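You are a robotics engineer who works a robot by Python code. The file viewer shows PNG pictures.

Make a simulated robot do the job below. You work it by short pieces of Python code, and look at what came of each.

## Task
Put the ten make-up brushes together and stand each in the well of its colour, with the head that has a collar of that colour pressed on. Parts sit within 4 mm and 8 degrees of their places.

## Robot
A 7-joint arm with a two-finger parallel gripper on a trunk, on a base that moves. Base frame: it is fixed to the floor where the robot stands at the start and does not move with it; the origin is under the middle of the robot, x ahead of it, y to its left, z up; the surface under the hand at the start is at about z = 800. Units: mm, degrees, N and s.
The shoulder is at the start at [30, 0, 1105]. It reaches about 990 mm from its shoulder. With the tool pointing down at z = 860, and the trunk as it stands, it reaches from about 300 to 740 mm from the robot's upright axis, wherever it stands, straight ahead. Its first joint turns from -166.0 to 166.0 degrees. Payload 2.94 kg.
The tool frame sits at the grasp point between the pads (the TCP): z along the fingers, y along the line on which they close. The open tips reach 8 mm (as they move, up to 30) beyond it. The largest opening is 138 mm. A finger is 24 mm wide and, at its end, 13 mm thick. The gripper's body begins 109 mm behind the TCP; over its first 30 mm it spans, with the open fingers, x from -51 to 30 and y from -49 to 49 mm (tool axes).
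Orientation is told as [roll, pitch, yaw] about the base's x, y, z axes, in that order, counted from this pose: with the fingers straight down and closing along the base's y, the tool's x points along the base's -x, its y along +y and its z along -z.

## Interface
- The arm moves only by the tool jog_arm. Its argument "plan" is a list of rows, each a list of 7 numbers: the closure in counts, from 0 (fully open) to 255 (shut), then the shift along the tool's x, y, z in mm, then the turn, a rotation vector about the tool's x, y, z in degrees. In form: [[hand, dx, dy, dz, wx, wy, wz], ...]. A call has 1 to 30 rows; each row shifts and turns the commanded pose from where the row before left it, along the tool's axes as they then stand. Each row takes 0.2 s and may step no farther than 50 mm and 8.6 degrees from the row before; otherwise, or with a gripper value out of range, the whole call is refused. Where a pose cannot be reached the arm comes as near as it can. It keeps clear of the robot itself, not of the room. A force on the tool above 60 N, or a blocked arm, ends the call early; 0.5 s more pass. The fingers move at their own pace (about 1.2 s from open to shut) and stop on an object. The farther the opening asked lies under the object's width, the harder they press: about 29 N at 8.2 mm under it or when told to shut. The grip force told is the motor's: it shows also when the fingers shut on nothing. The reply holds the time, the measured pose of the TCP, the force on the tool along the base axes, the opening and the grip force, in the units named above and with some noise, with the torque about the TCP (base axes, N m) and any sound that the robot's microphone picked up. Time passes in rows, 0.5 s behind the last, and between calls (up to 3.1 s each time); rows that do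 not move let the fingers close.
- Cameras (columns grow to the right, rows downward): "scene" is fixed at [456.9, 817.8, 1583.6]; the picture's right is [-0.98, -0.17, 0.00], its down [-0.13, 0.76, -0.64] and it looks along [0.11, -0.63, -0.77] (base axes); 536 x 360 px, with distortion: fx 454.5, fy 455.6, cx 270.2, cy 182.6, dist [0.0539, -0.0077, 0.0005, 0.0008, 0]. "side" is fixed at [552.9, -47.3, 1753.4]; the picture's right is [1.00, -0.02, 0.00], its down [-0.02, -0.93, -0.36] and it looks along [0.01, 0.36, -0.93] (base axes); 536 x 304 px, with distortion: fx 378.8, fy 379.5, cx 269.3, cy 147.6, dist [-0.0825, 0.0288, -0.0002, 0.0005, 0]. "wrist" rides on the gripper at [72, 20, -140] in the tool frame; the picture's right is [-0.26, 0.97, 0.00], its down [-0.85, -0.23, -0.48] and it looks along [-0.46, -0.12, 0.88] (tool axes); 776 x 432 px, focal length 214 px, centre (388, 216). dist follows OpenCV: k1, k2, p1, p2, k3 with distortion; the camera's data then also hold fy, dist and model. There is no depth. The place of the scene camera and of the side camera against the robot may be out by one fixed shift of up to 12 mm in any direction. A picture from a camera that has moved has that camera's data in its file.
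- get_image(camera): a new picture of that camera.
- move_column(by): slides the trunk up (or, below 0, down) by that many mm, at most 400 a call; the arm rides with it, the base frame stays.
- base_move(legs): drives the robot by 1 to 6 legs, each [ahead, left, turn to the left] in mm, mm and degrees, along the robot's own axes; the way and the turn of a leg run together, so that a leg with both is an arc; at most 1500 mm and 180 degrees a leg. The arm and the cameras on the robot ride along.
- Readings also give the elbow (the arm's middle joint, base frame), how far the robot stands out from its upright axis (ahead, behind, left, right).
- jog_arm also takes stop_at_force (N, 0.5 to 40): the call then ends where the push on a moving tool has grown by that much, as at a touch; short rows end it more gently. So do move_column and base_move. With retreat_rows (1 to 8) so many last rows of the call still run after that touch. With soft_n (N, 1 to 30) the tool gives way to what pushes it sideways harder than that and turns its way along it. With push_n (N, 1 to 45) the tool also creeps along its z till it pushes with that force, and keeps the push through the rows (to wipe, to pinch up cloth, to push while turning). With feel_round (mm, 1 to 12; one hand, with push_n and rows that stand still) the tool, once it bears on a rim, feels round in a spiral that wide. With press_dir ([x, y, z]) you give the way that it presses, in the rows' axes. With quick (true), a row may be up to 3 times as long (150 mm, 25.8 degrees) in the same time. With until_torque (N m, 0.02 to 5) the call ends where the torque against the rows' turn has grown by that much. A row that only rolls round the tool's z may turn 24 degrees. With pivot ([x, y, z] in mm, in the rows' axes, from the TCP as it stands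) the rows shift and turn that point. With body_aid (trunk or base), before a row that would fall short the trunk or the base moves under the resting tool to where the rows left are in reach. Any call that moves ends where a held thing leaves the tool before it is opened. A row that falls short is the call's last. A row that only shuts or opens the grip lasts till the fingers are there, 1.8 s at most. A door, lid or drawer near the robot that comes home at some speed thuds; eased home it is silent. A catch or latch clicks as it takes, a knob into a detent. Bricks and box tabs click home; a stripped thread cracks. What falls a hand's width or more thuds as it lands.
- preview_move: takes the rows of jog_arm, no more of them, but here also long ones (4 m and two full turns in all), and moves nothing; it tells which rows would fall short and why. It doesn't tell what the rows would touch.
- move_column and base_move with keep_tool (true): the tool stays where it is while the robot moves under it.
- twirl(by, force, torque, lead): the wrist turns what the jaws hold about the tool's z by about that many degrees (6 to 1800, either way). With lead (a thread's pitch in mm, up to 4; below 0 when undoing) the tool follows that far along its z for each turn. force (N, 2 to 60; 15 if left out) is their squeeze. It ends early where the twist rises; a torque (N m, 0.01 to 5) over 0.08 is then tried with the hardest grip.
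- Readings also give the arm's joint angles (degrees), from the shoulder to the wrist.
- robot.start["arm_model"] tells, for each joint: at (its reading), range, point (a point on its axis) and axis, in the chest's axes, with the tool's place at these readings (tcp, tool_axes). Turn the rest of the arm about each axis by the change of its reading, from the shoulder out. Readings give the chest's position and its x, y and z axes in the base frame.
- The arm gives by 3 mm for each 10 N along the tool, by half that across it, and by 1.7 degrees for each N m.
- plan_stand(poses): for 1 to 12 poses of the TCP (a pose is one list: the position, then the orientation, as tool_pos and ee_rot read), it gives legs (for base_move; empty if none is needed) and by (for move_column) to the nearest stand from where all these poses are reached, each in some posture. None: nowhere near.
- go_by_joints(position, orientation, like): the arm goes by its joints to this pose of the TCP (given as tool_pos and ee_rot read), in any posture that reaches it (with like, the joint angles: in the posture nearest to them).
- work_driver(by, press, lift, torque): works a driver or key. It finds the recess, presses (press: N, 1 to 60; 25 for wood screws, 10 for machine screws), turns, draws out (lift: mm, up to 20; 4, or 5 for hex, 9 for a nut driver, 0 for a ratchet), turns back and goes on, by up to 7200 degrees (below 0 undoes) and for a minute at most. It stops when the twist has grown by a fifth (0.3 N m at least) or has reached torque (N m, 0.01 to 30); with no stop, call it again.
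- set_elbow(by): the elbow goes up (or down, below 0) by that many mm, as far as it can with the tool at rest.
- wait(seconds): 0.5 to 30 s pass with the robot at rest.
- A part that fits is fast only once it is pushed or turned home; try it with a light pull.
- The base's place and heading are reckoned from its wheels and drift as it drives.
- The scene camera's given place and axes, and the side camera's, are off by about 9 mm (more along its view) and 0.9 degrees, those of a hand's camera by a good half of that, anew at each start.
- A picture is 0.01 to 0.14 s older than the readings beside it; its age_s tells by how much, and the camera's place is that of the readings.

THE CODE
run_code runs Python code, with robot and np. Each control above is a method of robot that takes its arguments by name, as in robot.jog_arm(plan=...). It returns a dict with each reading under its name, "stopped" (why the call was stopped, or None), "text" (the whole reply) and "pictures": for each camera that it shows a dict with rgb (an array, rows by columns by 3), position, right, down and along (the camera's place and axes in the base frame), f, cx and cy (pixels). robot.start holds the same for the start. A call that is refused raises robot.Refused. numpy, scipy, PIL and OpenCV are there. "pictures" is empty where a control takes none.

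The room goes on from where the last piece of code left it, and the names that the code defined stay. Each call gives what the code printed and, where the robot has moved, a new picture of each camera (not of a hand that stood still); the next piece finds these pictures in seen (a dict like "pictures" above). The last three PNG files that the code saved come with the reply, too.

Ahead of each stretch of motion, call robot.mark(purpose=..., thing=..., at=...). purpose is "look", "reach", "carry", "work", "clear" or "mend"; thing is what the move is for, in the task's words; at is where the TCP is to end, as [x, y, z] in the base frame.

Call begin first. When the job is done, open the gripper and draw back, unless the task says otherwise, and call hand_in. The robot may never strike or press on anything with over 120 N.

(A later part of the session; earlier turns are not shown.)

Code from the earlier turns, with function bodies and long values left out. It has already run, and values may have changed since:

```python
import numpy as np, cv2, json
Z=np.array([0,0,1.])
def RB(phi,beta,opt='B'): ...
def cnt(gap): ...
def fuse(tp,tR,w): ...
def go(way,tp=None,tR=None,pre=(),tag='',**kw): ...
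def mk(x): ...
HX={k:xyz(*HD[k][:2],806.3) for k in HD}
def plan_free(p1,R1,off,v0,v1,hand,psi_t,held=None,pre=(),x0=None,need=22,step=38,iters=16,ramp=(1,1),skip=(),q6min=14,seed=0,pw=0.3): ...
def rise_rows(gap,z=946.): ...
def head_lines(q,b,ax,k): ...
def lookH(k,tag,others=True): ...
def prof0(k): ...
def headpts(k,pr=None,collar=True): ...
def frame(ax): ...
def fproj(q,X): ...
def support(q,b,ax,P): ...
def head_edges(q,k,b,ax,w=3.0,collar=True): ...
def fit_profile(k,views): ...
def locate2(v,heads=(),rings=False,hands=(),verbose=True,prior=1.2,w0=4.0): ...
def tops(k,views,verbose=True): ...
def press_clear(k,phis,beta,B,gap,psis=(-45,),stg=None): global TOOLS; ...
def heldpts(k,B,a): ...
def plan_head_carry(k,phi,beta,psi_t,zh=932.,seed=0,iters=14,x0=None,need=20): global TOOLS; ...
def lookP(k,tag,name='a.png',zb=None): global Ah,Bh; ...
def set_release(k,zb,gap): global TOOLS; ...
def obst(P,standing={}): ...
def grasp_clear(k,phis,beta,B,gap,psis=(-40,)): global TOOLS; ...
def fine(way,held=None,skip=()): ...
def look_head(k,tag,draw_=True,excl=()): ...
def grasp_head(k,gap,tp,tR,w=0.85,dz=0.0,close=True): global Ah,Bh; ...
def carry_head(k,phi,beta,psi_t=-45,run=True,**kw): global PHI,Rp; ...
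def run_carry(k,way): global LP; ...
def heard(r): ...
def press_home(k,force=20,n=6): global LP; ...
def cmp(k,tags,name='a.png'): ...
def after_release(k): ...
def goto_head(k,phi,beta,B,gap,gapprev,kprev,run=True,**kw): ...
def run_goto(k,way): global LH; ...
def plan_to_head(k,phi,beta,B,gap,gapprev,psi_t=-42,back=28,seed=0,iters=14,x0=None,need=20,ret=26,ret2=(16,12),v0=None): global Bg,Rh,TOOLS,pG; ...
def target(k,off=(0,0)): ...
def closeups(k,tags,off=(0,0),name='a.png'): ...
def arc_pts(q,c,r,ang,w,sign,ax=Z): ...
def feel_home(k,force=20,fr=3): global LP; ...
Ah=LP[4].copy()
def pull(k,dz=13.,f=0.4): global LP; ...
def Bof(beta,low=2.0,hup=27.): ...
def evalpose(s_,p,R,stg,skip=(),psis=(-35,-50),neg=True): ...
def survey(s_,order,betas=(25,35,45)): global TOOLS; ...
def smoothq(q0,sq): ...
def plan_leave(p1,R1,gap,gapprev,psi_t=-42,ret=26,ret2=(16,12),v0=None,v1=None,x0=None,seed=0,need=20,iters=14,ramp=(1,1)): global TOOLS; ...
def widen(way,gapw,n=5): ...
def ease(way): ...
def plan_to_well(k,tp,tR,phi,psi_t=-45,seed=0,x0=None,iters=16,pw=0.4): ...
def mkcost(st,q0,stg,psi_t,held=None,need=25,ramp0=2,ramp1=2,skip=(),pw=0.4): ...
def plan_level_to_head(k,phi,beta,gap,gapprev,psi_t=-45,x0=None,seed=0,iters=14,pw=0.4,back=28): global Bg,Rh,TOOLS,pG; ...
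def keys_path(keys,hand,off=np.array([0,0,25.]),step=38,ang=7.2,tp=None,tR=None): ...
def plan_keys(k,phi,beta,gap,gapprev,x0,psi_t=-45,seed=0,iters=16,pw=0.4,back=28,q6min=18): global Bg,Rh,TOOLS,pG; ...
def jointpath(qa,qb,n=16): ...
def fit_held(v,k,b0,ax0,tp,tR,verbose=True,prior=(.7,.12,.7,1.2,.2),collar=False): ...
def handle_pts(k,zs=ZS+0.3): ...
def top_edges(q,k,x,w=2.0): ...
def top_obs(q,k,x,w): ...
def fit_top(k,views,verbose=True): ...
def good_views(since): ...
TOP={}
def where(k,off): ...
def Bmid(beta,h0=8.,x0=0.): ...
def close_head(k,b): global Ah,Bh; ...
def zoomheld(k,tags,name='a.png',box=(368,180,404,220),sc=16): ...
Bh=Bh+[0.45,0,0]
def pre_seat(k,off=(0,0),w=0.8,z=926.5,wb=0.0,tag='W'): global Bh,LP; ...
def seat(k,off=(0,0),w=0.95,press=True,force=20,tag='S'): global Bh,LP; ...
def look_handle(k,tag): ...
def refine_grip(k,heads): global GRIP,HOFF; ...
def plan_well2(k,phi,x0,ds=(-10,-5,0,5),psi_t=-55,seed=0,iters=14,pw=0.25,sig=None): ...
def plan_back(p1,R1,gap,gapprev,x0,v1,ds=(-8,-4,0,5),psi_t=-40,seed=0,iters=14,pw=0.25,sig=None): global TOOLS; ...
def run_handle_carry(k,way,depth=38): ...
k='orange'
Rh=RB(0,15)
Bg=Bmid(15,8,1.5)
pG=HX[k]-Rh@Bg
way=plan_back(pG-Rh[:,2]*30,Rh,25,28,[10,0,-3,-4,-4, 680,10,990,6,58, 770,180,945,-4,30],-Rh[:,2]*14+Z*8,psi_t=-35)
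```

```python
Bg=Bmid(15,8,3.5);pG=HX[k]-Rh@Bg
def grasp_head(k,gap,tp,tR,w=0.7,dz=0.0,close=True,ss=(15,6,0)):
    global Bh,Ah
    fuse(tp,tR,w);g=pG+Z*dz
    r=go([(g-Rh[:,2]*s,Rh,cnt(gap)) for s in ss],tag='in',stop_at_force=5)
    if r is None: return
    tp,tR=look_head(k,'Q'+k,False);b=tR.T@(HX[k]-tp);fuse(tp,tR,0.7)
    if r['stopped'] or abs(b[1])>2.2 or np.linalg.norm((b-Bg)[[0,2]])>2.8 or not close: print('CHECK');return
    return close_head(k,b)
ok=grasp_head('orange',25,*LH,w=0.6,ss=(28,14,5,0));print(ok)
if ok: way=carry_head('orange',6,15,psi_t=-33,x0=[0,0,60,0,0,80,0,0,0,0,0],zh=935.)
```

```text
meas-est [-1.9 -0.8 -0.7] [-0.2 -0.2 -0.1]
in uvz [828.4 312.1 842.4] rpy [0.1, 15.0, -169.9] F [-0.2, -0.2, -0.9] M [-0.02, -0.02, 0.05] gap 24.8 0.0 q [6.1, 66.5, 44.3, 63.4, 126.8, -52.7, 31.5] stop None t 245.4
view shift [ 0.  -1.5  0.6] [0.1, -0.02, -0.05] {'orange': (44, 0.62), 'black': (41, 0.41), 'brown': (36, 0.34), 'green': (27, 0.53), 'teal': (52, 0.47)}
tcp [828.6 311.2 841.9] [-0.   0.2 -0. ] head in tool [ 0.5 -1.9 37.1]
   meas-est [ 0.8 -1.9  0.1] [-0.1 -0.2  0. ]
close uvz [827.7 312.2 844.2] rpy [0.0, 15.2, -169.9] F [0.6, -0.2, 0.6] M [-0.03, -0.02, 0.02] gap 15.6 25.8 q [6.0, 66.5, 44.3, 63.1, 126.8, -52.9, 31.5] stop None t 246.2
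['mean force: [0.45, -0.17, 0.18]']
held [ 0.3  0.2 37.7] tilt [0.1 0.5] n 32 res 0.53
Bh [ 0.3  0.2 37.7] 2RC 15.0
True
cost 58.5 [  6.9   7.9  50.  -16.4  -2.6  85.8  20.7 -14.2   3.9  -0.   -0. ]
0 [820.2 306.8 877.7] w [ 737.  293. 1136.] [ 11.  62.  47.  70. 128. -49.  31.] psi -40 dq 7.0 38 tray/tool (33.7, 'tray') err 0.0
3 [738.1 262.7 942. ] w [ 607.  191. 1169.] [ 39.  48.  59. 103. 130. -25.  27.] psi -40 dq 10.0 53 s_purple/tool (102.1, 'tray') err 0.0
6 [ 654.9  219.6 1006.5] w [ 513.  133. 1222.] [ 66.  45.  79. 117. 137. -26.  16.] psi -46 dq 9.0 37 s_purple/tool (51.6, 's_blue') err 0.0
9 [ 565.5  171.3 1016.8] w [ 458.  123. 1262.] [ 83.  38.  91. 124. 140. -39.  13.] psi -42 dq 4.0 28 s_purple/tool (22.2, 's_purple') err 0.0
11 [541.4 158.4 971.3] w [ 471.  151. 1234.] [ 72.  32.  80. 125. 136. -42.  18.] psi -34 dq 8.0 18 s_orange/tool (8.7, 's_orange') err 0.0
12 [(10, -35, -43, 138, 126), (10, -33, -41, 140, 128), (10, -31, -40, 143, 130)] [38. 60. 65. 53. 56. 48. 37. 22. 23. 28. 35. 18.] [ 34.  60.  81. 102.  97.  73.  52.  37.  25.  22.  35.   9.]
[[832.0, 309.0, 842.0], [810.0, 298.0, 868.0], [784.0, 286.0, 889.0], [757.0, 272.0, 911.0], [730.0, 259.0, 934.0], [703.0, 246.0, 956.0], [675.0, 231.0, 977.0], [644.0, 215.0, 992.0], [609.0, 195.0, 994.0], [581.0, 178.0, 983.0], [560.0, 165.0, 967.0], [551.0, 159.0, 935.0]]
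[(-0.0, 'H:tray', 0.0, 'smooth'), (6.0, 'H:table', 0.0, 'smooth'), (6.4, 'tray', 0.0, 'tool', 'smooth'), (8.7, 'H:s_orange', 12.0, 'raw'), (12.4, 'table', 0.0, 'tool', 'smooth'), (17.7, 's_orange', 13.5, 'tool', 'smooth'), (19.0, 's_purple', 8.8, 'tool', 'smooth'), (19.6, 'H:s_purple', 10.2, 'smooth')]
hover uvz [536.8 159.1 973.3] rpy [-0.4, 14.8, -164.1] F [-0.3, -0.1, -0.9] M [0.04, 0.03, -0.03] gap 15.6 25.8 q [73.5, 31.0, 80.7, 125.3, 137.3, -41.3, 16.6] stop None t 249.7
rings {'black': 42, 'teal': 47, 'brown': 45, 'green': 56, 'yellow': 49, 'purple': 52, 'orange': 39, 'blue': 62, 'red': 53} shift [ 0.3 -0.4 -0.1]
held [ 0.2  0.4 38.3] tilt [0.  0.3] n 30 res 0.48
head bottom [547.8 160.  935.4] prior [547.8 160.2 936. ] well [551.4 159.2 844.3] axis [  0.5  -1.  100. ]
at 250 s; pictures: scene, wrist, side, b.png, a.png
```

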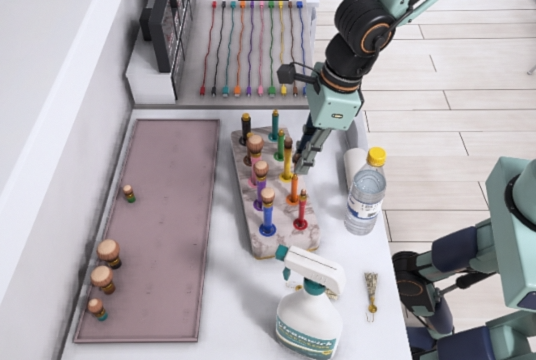

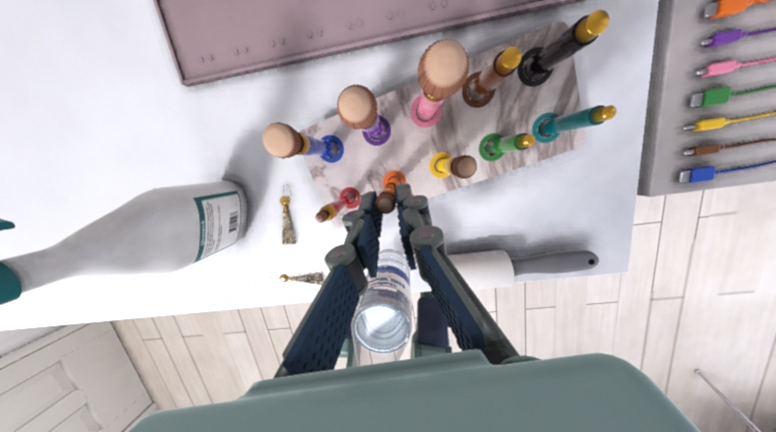

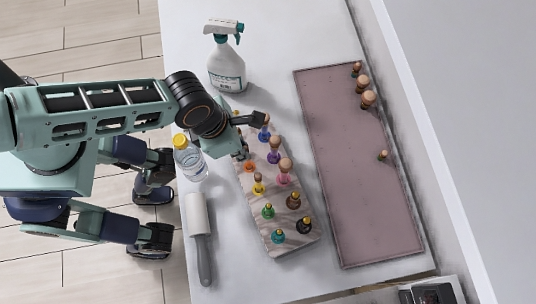

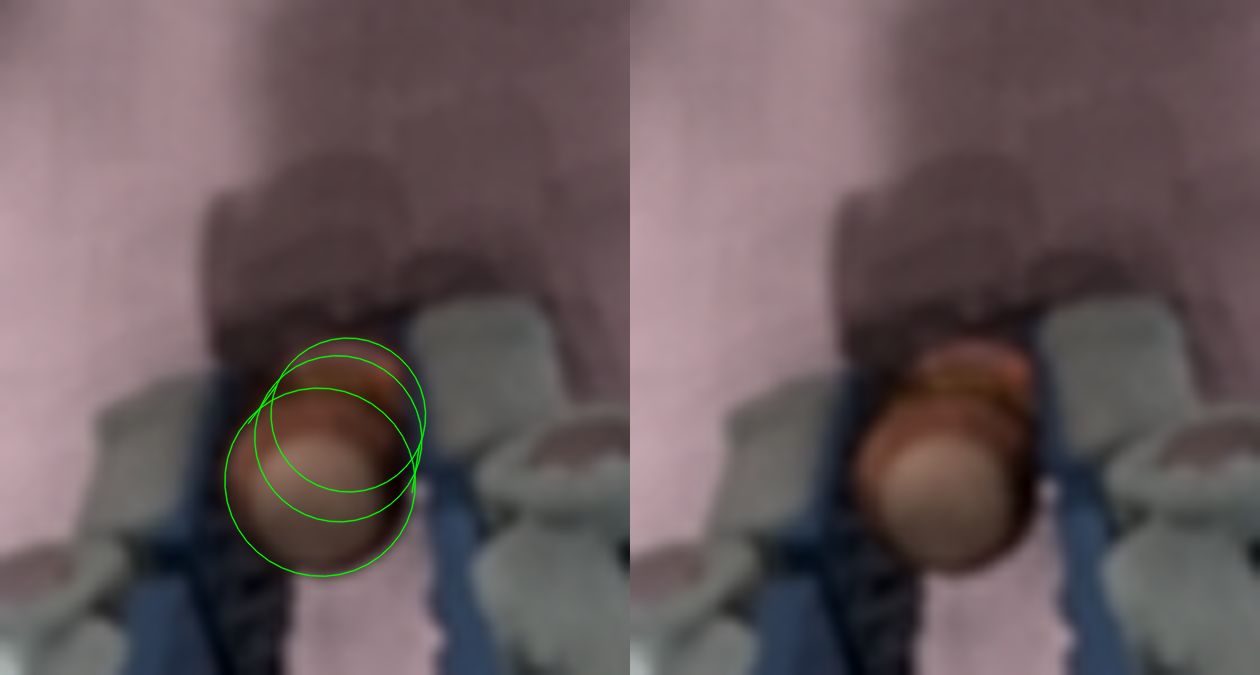

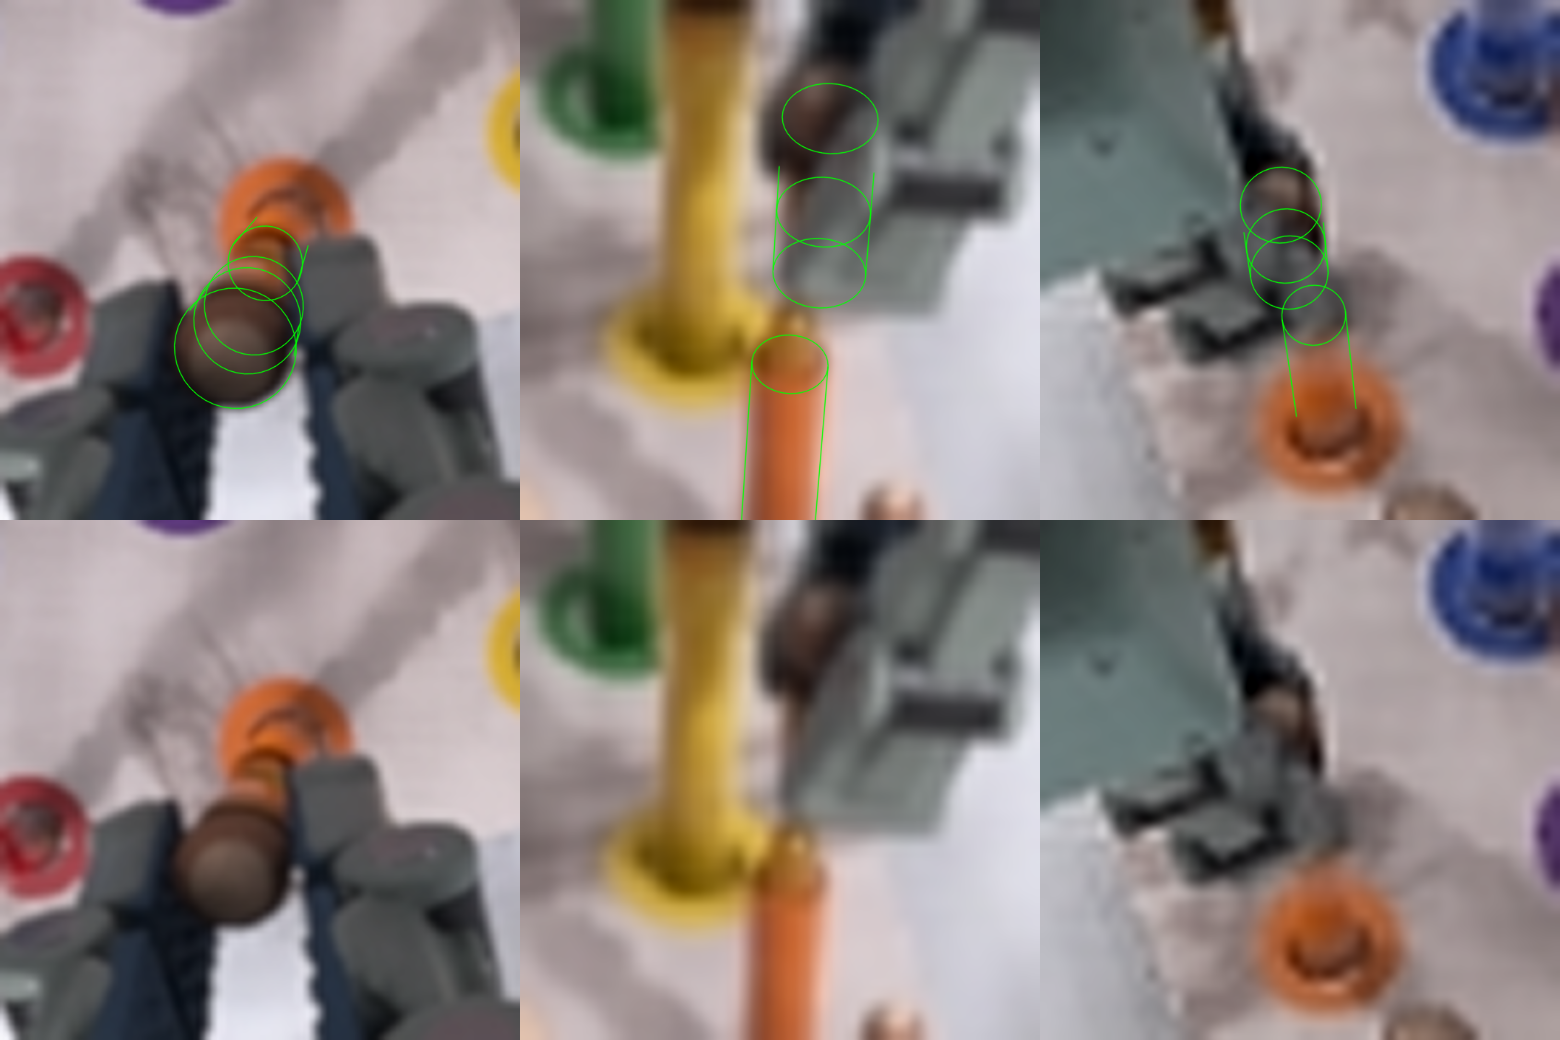

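```python
Bh[1]=0;zoomheld('orange',['Korange','Vorange']);print(Bh)
for kk,since in(('orange','Rorange'),('black','H2'),('brown','Rbrown'),('green','Rgreen'),('teal','Rteal')):
    vs=[v for v in good_views(since) if not(v['tag'].endswith(kk) and v['tag'][0]!='R')];TOP[kk]=fit_top(kk,vs)
```

```text
[ 0.3  0.  37.7]
orange top [ 0.  -0.1 -0.6] bias -0.14 sd [0.1 0.1 0.2 0.1] rms 0.4 [('Rorange', 20), ('Hpink', 30), ('Ipink', 19), ('Rpink', 19), ('Iyellow', 19), ('Ryellow', 19), ('Vpurple', 8), ('Spurple', 11), ('S2purple', 12), ('Tpurple', 13), ('Upurple', 13), ('Xpurple', 16), ('Hbrown', 17), ('Vyellow', 21), ('Wyellow', 27), ('Syellow', 26), ('Tyellow', 30), ('Uyellow', 26), ('Xyellow', 25), ('Vred', 31), ('Wred', 31), ('Sred', 32), ('Tred', 33), ('Ured', 32), ('Xred', 33), ('Iteal', 19), ('I2teal', 15), ('Rteal', 14)]
black top [-0.4  0.2 -0.8] bias 0.44 sd [0.1 0.1 0.1 0.1] rms 0.37 [('Hpink', 23), ('Ipink', 18), ('Rpink', 23), ('Hyellow', 23), ('Iyellow', 27), ('Ryellow', 27), ('Vblue', 17), ('Vpurple', 18), ('Spurple', 18), ('S2purple', 20), ('Tpurple', 19), ('Upurple', 18), ('Xpurple', 26), ('Vpink', 21), ('Wpink', 21), ('Spink', 19), ('Tpink', 17), ('Upink', 17), ('Xpink', 17), ('Hbrown', 19), ('Vyellow', 16), ('Wyellow', 22), ('Syellow', 23), ('Tyellow', 14), ('Uyellow', 18), ('Xyellow', 19), ('Iteal', 20), ('I2teal', 31), ('Rteal', 20), ('Vorange', 31)]
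brown top [-0.4  0.5 -1. ] bias 0.37 sd [0.2 0.1 0.4 0.3] rms 0.35 [('Vyellow', 19), ('Wyellow', 24), ('Syellow', 27), ('Tyellow', 23), ('Uyellow', 25), ('Xyellow', 23), ('I2teal', 25), ('Rteal', 21)]
green top [0.4 0.9 0. ] bias 0.39 sd [0.3 0.8 1.  0.4] rms 0.16 [('Vorange', 13)]
teal top [ 0.4  0.7 -0. ] bias 0.34 sd [0.3 0.8 1.  0.4] rms 0.11 [('Vorange', 31)]
at 250 s; pictures: a.png
```

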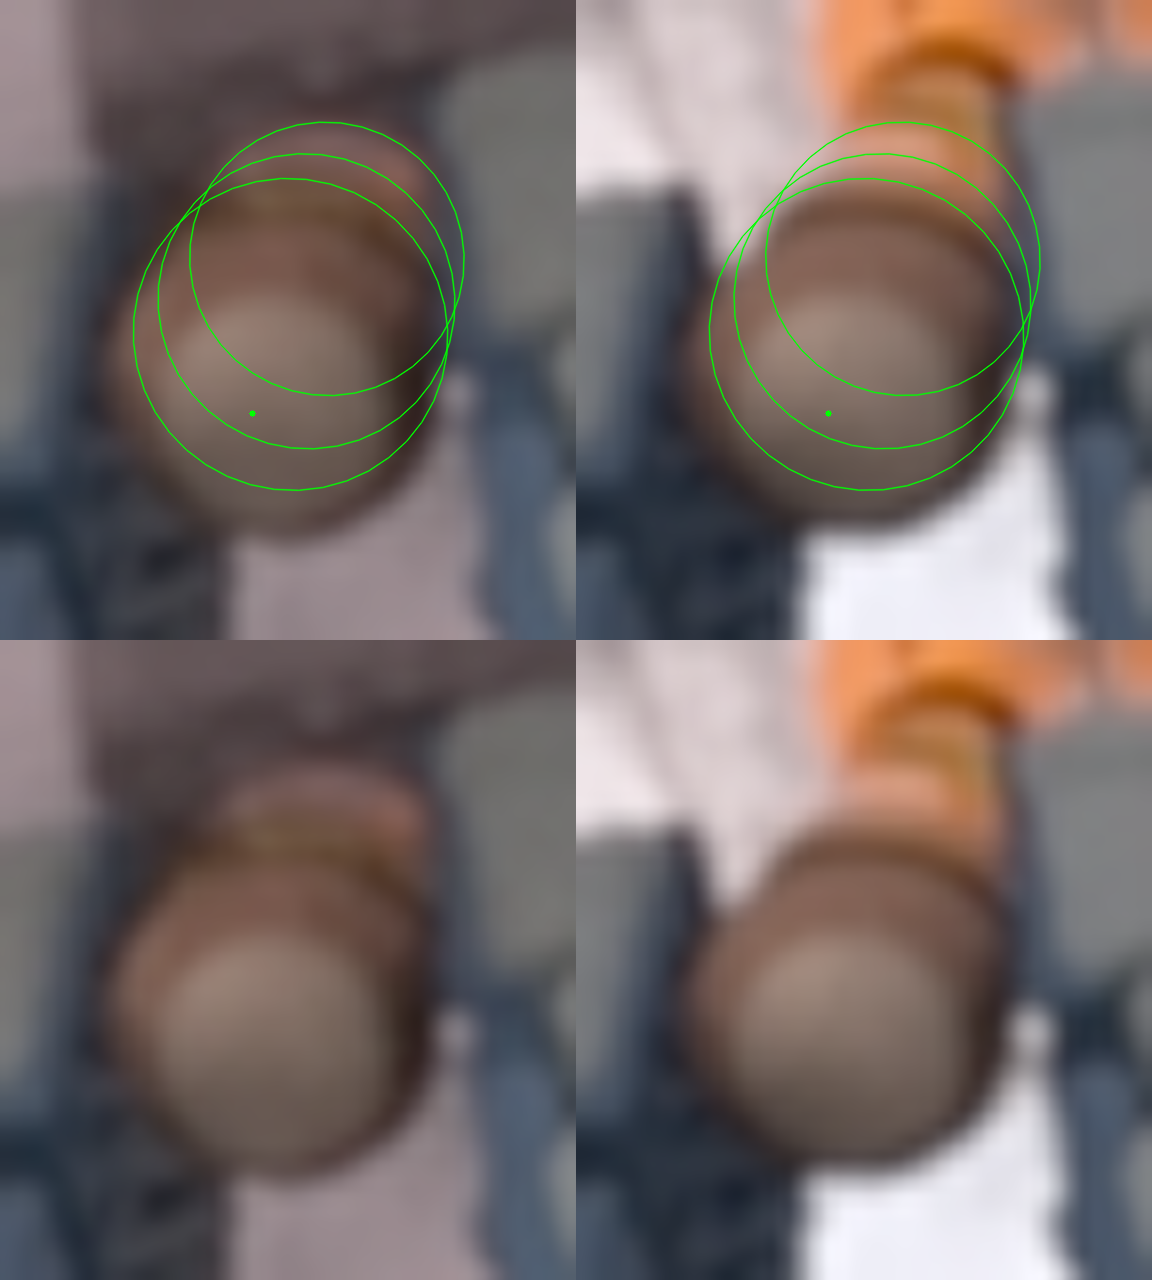

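```python
Bh=np.array([0.5,0,37.7]);k='orange'
pre_seat(k,TOP[k][:2],w=0.7,z=927.);d=where(k,TOP[k][:2])
if np.linalg.norm(d[:2])<1.8: ok=seat(k,TOP[k][:2],w=0.9);print(ok)
```

```text
meas-est [-3.6  0.7  1.1] [0.3 0.1 0. ]
near uvz [542.4 158.6 965.1] rpy [-0.4, 14.8, -164.1] F [0.5, 0.1, 0.1] M [0.01, -0.01, 0.06] gap 15.6 25.8 q [71.0, 31.7, 78.0, 124.8, 135.9, -40.5, 17.6] stop None t 250.6
rings {'black': 40, 'teal': 48, 'brown': 40, 'green': 57, 'yellow': 48, 'purple': 53, 'blue': 60, 'red': 37} shift [-0.2 -0.6 -0.9]
held [ 0.2  0.3 38.4] tilt [0.2 0.5] n 32 res 0.46
head bottom [553.1 159.6 927.3] prior [553.2 159.9 928. ] well [551.4 159.2 844.3] axis [  0.2  -1.2 100. ]
>>> head offset from spigot [1.7 0.8] z 928.0
at 251 s; pictures: scene, wrist, side, a.png
```

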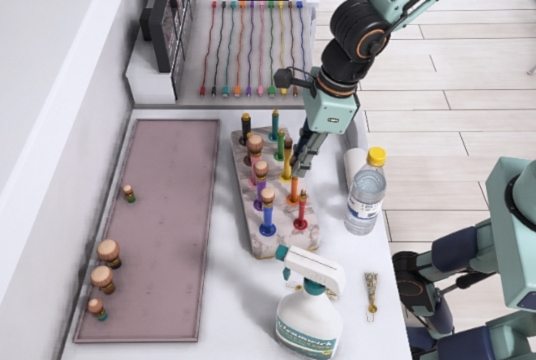

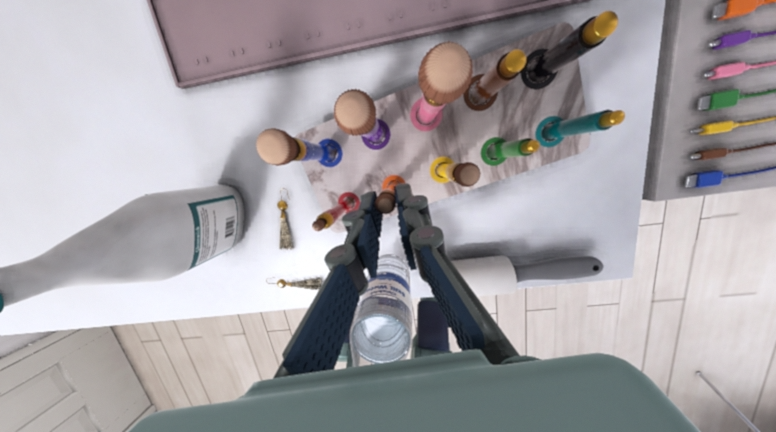

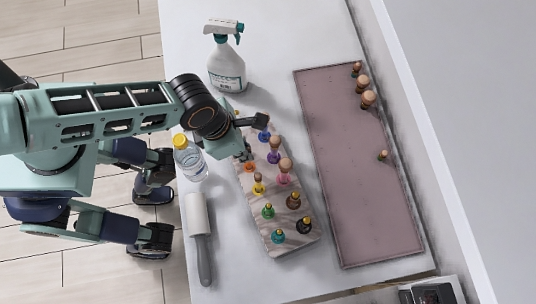

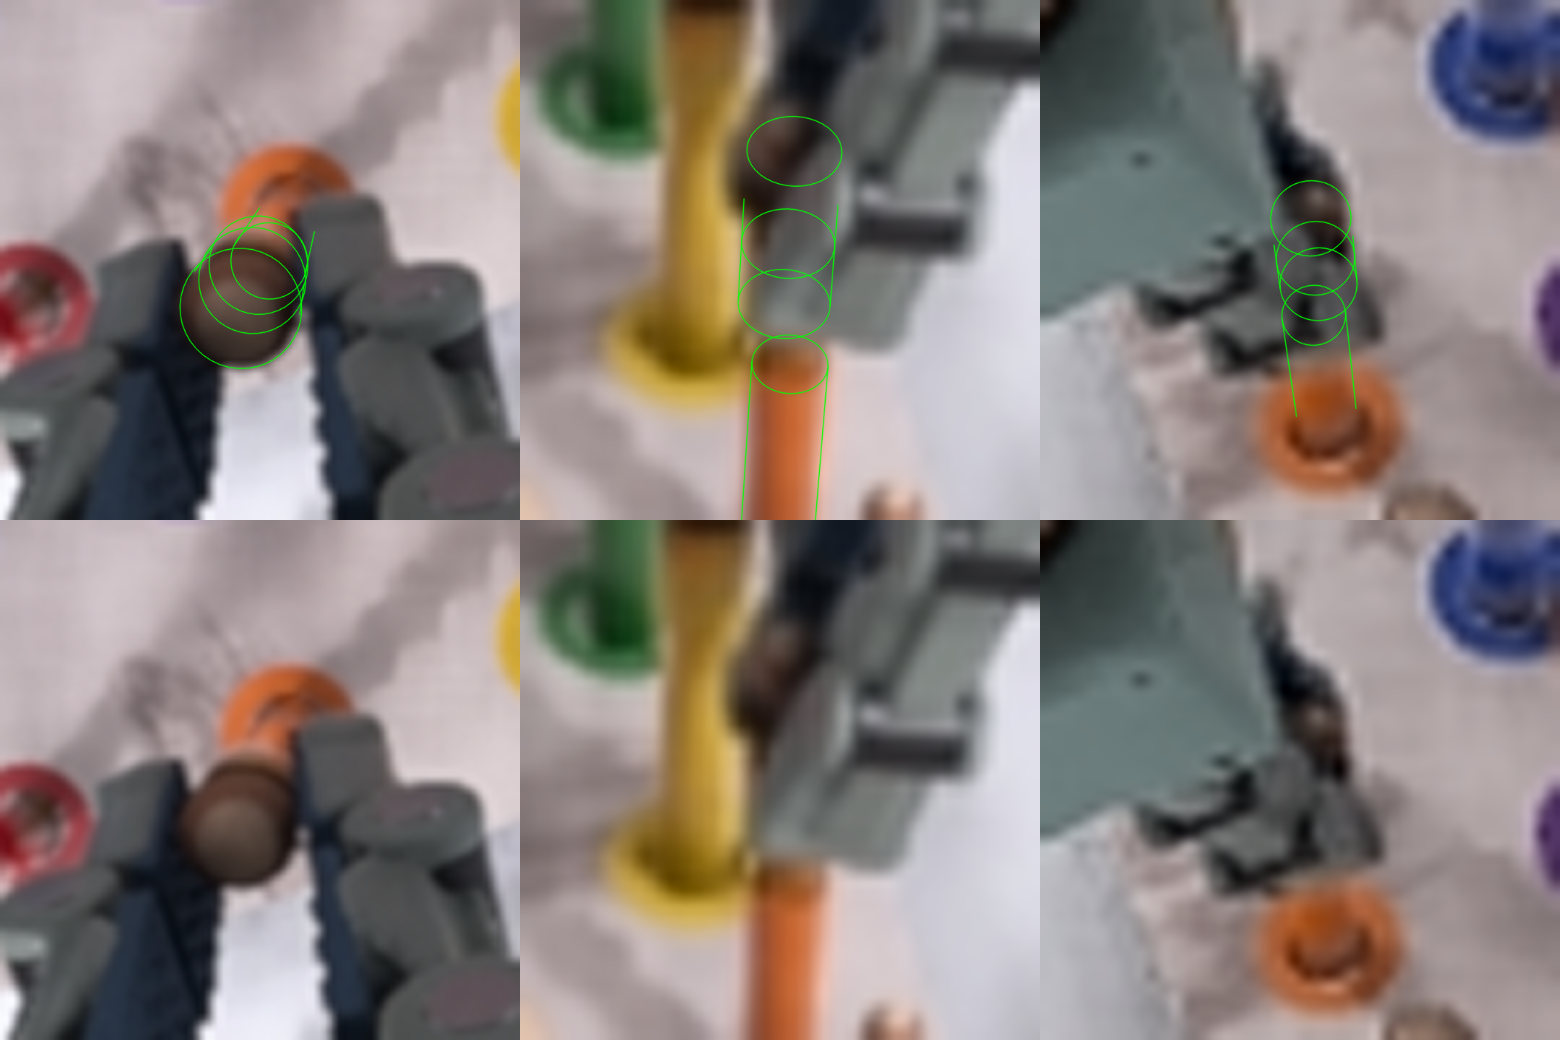

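```python
ok=seat(k,TOP[k][:2],w=0.95);print(ok)
```

```text
meas-est [1.8 0.6 1. ] [0.2 0.1 0. ]
seat uvz [543.4 156.5 955. ] rpy [-0.4, 14.8, -164.1] F [0.3, -0.4, -0.8] M [-0.03, -0.01, 0.01] gap 15.6 25.5 q [69.5, 32.2, 76.0, 125.2, 134.5, -39.3, 18.4] stop stopped in row 6: the force on the tool changed by as much as was asked; the commanded pose now lies on the row's line, as far along as the tool got t 252.3
   (stopped; estimate reset to reading)
[]
rings {'black': 39, 'teal': 45, 'brown': 41, 'green': 54, 'yellow': 46, 'purple': 53, 'blue': 61, 'red': 45} shift [ 0.  -1.1  0.2]
held [ 0.2  0.3 38.5] tilt [0.2 0.6] n 34 res 0.53
head bottom [553.8 158.7 917.7] prior [553.9 158.9 918.5] well [551.4 159.2 844.3] axis [  0.4  -1.3 100. ]
   meas-est [ 0.4  1.2 -0.2] [-0.2 -0.   0. ]
press uvz [544.3 157.6 950.6] rpy [0.2, 15.6, -163.8] F [-0.5, -0.6, 19.3] M [0.02, -0.14, 0.03] gap 15.6 25.1 q [68.5, 32.3, 74.4, 125.8, 133.0, -37.5, 19.4] stop None t 253.7
['mean force: [0.04, -0.58, 13.62]', 'heard: snap']
rings {'black': 40, 'teal': 43, 'brown': 41, 'green': 54, 'yellow': 49, 'purple': 53, 'blue': 62, 'red': 42} shift [ 0.5 -0.4 -1.9]
held [ 0.3  0.3 38.4] tilt [0.1 0.5] n 33 res 0.6
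head bottom [555.7 157.9 912.6] prior [555.7 158.2 913.3] well [551.4 159.2 844.3] axis [ -1.1  -0.8 100. ]
   meas-est [ 1.2 -0.6 -5.3] [-0.3 -0.9  0.1]
pull uvz [540.6 156.7 955.8] rpy [0.1, 15.0, -163.8] F [-1.0, -0.1, 0.3] M [-0.01, -0.03, -0.01] gap 15.6 25.6 q [69.9, 31.7, 76.3, 125.8, 134.4, -39.0, 18.5] stop None t 254.8
[]
rings {'black': 39, 'teal': 44, 'brown': 42, 'green': 58, 'yellow': 47, 'purple': 53, 'blue': 60, 'red': 49} shift [ 0.5 -0.4 -0.7]
held [ 0.3  0.2 38.4] tilt [0.2 0.5] n 33 res 0.59
head bottom [551.9 158.7 918.4] prior [551.9 159.  919.2] well [551.4 159.2 844.3] axis [  0.   -0.6 100. ]
   meas-est [-3.3  0.8  6. ] [-0.   0.7  0. ]
True
at 255 s; pictures: scene, wrist, side, a.png, b.png
```

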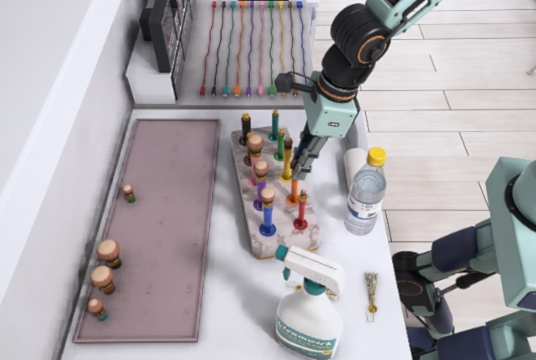

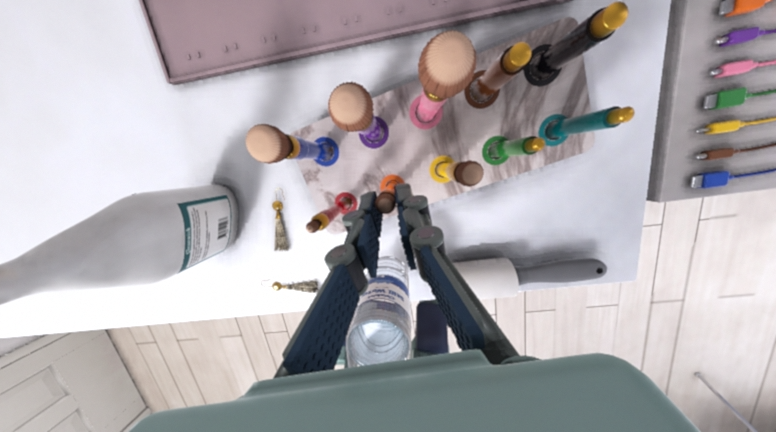

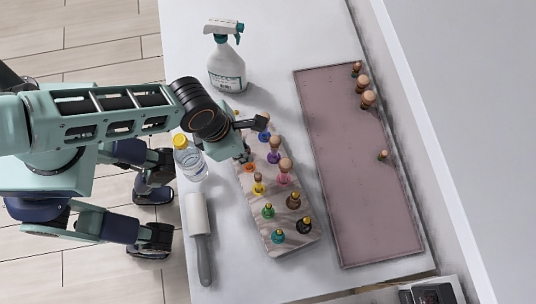

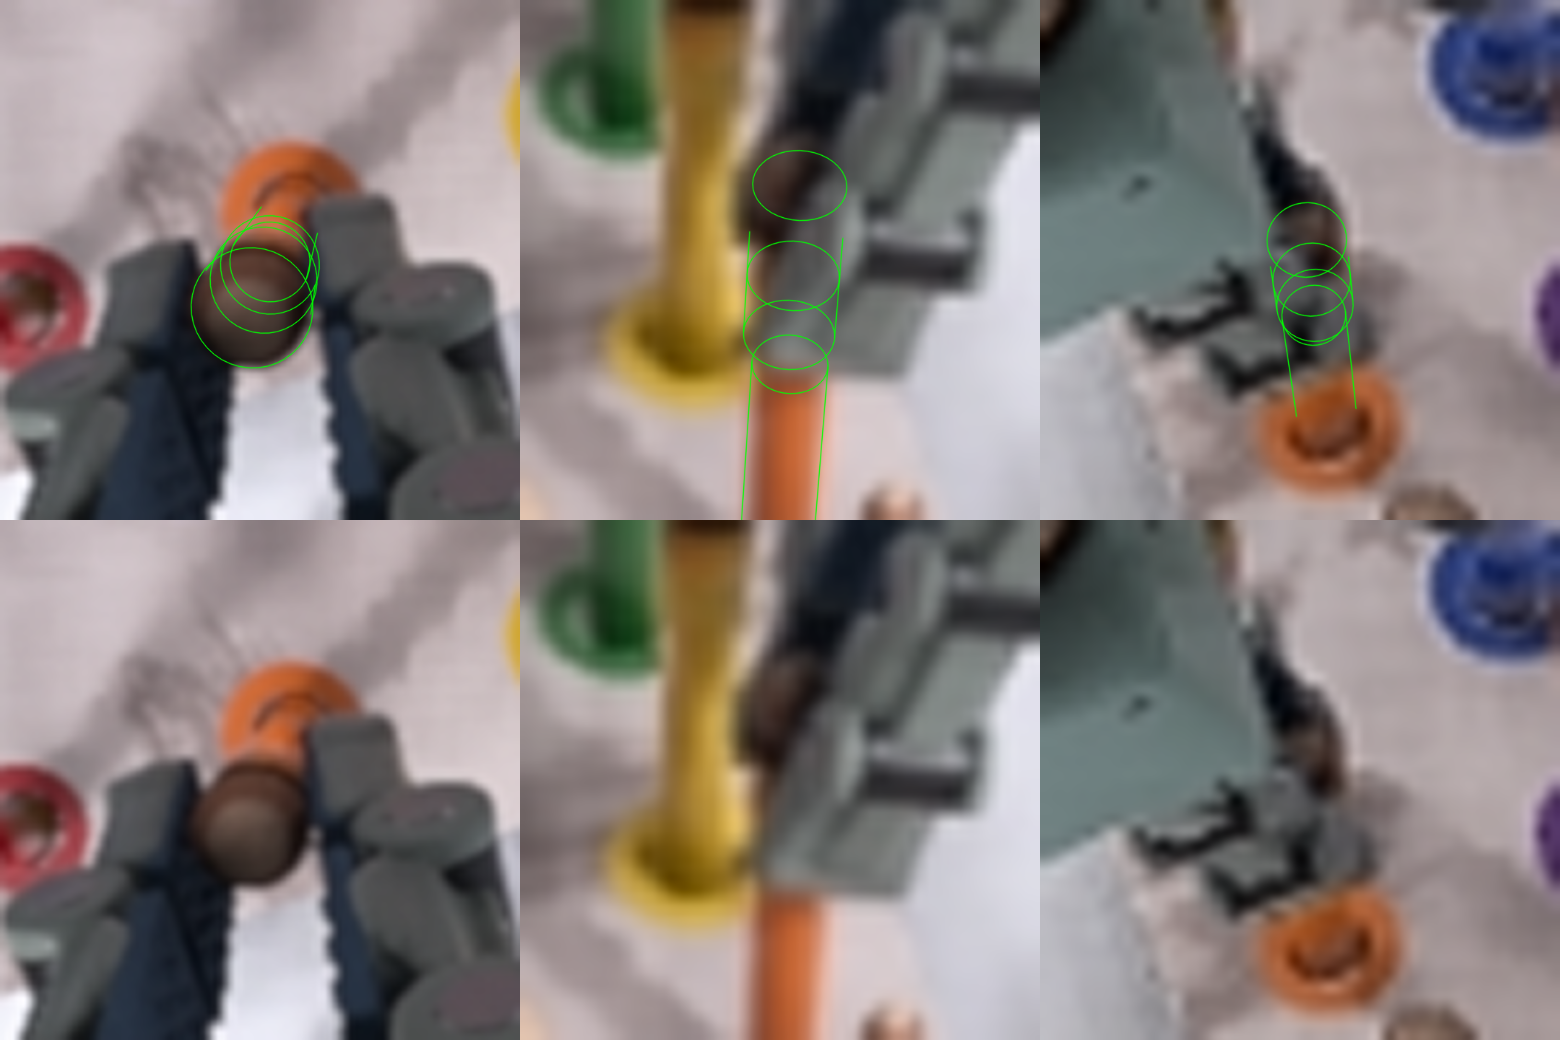

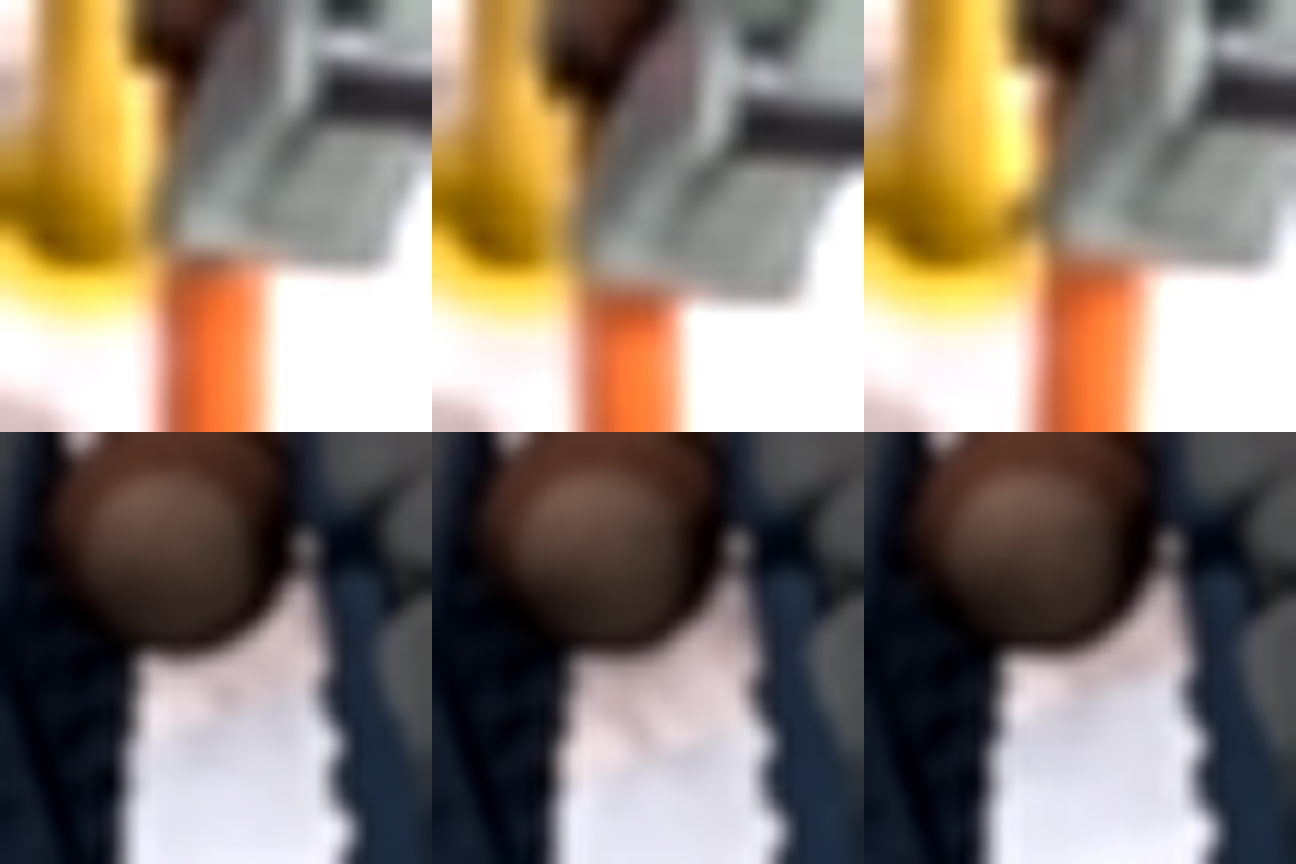

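```python
set_release('orange',912.6,26);after_release('orange')
Bk=np.array([-6.2,0,36.6])
grasp_clear('black',(0,10,20,30,40),45,Bk,34,(-40,));press_clear('black',(0,8,16,24),45,Bk,36,(-45,))
```

```text
set uvz [539.5 157.9 950.7] rpy [0.1, 15.1, -163.8] F [-0.1, 0.2, 1.8] M [-0.01, -0.06, 0.0] gap 15.6 26.0 q [69.3, 31.8, 75.3, 126.4, 133.5, -37.9, 19.2] stop None t 255.4
open uvz [538.6 158.2 949.6] rpy [0.2, 14.8, -163.6] F [0.2, 0.0, -0.7] M [0.01, -0.02, 0.02] gap 25.7 0.3 q [69.1, 32.0, 75.2, 126.2, 133.6, -38.3, 19.1] stop None t 255.9
[]
held [ 1.3  0.7 38.6] tilt [-0.4  0.2] n 34 res 0.09
standing [550.9 158.6 911.9] [  1.4   0.1 100. ] well [551.4 159.2 844.3]
   meas-est [-1.6  0.1  0.1] [-0.1  0.3  0.1]
0 psi -40 q [  15.   66.   44.   85. -118.   28.  -91.] [(0.9, 'tray', 'tool'), (6.9, 'table', 'tool'), (9.8, 'h_brown', 'tool'), (42.4, 'wall', 'tool')]
10 psi -40 q [  18.   66.   44.   84. -114.   19. -105.] [(0.9, 'tray', 'tool'), (6.9, 'table', 'tool'), (11.4, 'h_brown', 'tool'), (37.3, 'wall', 'tool')]
20 psi -40 q [  21.   67.   44.   81.  -86.   10. -142.] [(0.9, 'tray', 'tool'), (6.9, 'table', 'tool'), (11.4, 'h_brown', 'tool'), (32.6, 'wall', 'tool')]
30 psi -40 q [ 22.  69.  43.  76. -22.  12. 146.] [(0.9, 'tray', 'tool'), (6.9, 'table', 'tool'), (13.6, 'h_brown', 'tool'), (28.5, 'wall', 'tool')]
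40 psi -40 q [ 22.  72.  42.  68.  -0.  23. 116.] [(0.9, 'tray', 'tool'), (6.9, 'table', 'tool'), (17.4, 'h_brown', 'tool'), (25.0, 'wall', 'tool')]
0 psi -45 q [  81.   50.   66.  120.  -96.   12. -138.] [(20.2, 's_brown', 'tool'), (28.0, 's_teal', 'tool')]
8 psi -45 q [ 82.  51.  65. 115. -47.  11. 166.] [(21.3, 's_brown', 'tool'), (32.0, 's_teal', 'tool')]
16 psi -45 q [ 81.  53.  63. 110. -16.  17. 128.] [(21.5, 's_brown', 'tool'), (31.5, 's_teal', 'tool')]
24 psi -45 q [ 79.  54.  61. 104.  -5.  26. 111.] [(20.8, 's_brown', 'tool'), (27.3, 's_teal', 'tool')]
at 256 s; pictures: scene, wrist, side
```

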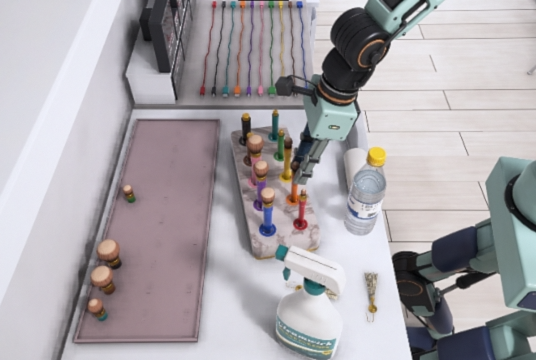

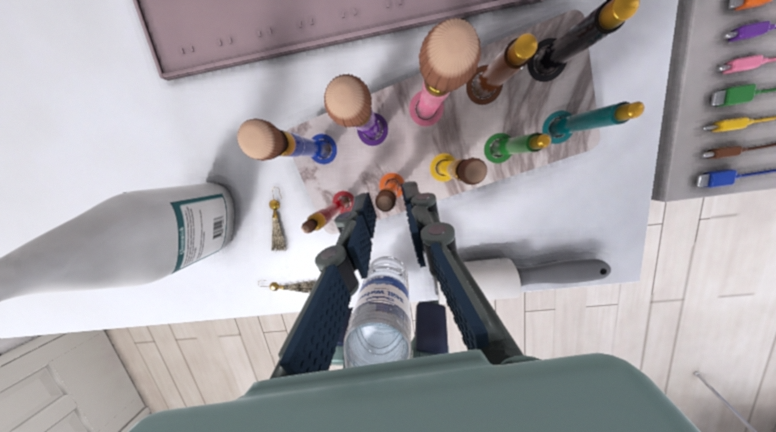

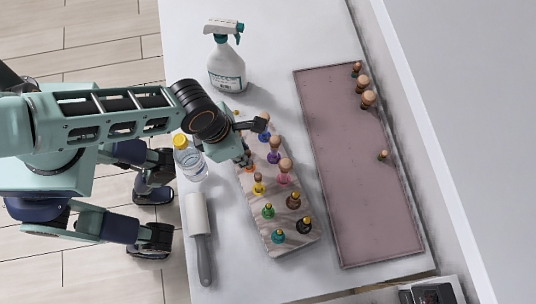

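```python
Bk=Bof(42,2.3,25.5);print(Bk)
grasp_clear('black',(2,8),42,Bk,34,(-42,));press_clear('black',(-8,-4,0,4),42,Bk,36,(-50,))
k='black';way=goto_head('black',5,42,Bk,35,26,'orange',psi_t=-45,ret=26,ret2=(14,14),v0=Z*18,x0=[0,0,50,0,0,50,0,0,0,0,0],back=42,run=False)
```

```text
[-5.1  0.  38.8]
2 psi -42 q [  16.   67.   46.   83. -107.   28. -105.] [(2.2, 'tray', 'tool'), (8.2, 'table', 'tool'), (10.6, 'h_brown', 'tool'), (42.8, 'wall', 'tool')]
8 psi -42 q [  18.   67.   46.   82. -102.   23. -115.] [(2.2, 'tray', 'tool'), (8.2, 'table', 'tool'), (11.6, 'h_brown', 'tool'), (39.7, 'wall', 'tool')]
-8 psi -50 q [  81.   53.   72.  121. -104.   25. -123.] [(17.7, 's_brown', 'tool'), (24.6, 's_teal', 'tool')]
-4 psi -50 q [  82.   53.   72.  120.  -96.   22. -135.] [(19.4, 's_brown', 'tool'), (26.7, 's_teal', 'tool')]
0 psi -50 q [  82.   54.   71.  118.  -86.   20. -149.] [(20.0, 's_brown', 'tool'), (28.5, 's_teal', 'tool')]
4 psi -50 q [  83.   54.   70.  116.  -73.   18. -166.] [(20.9, 's_brown', 'tool'), (30.1, 's_teal', 'tool')]
cost 55.5 [ -3.3  -2.8  40.7  -8.6  -1.   44.2 -12.1  -4.8   4.5  -0.2  -0. ]
0 [533.8 157.5 974.1] w [ 464.  151. 1237.] [ 75.  30.  81. 126. 137. -41.  16.] psi -32 dq 6.0 9 s_orange/tool  err 0.0
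3 [ 582.2  178.2 1021.4] w [ 499.  185. 1280.] [ 67.  28.  82. 118. 138. -45.  18.] psi -30 dq 11.0 28 s_purple/tool  err 0.0
6 [ 681.5  223.  1002.3] w [ 552.  254. 1239.] [ 39.  30.  61. 112. 116. -38.  37.] psi -27 dq 10.0 57 s_blue/tool  err 0.0
9 [772.1 260.3 947.7] w [ 605.  266. 1162.] [ 24.  42.  48. 104.  92. -27.  61.] psi -30 dq 7.0 67 s_blue/tool  err 0.0
12 [847.3 282.3 869.8] w [ 666.  266. 1072.] [ 17.  58.  43.  91.  75. -22.  77.] psi -35 dq 6.0 9 h_black/tool  err 0.0
13 [(10, -36, -23, 139, 75), (11, -34, -21, 141, 76), (11, -32, -20, 144, 76)] [ 9. 21. 34. 28. 23. 32. 57. 77. 74. 67. 62. 28.  9.] 
[[541.0, 158.0, 946.0], [538.0, 158.0, 974.0], [556.0, 164.0, 993.0], [591.0, 178.0, 994.0], [627.0, 191.0, 994.0], [662.0, 205.0, 990.0], [695.0, 220.0, 977.0], [727.0, 234.0, 961.0], [759.0, 247.0, 943.0], [790.0, 260.0, 925.0], [819.0, 272.0, 904.0], [846.0, 281.0, 879.0], [867.0, 284.0, 848.0]]
[(8.9, 'h_black', 13.0, 'tool', 'raw'), (8.9, 's_orange', 0.0, 'tool', 'raw'), (16.4, 'h_brown', 14.5, 'tool', 'smooth'), (17.8, 's_yellow', 0.0, 'tool', 'raw'), (18.0, 's_red', 0.0, 'tool', 'raw'), (21.0, 's_purple', 6.0, 'tool', 'smooth'), (22.4, 's_blue', 5.8, 'tool', 'smooth')]
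CHECK []
at 256 s; pictures: none, as the robot has not moved
```

```python
run_goto('black',way)
```

```text
Pblack uvz [844.  281.1 870.4] rpy [0.0, 41.9, -164.6] F [0.8, 0.0, -0.8] M [0.0, 0.02, 0.0] gap 35.3 0.0 q [16.9, 57.2, 41.3, 91.1, 75.5, -21.1, 77.3] stop None t 259.4
view shift [-0.2 -0.9 -1.3] [-0.03, -0.06, -0.05] {'black': (47, 0.31), 'brown': (52, 0.4), 'green': (46, 0.53), 'teal': (57, 0.34)}
tcp [845.9 279.3 869.2] [ 0.1 -0.1 -0.2] head in tool [-3.4 -2.8 81.6]
at 259 s; pictures: scene, wrist, side, a.png
```

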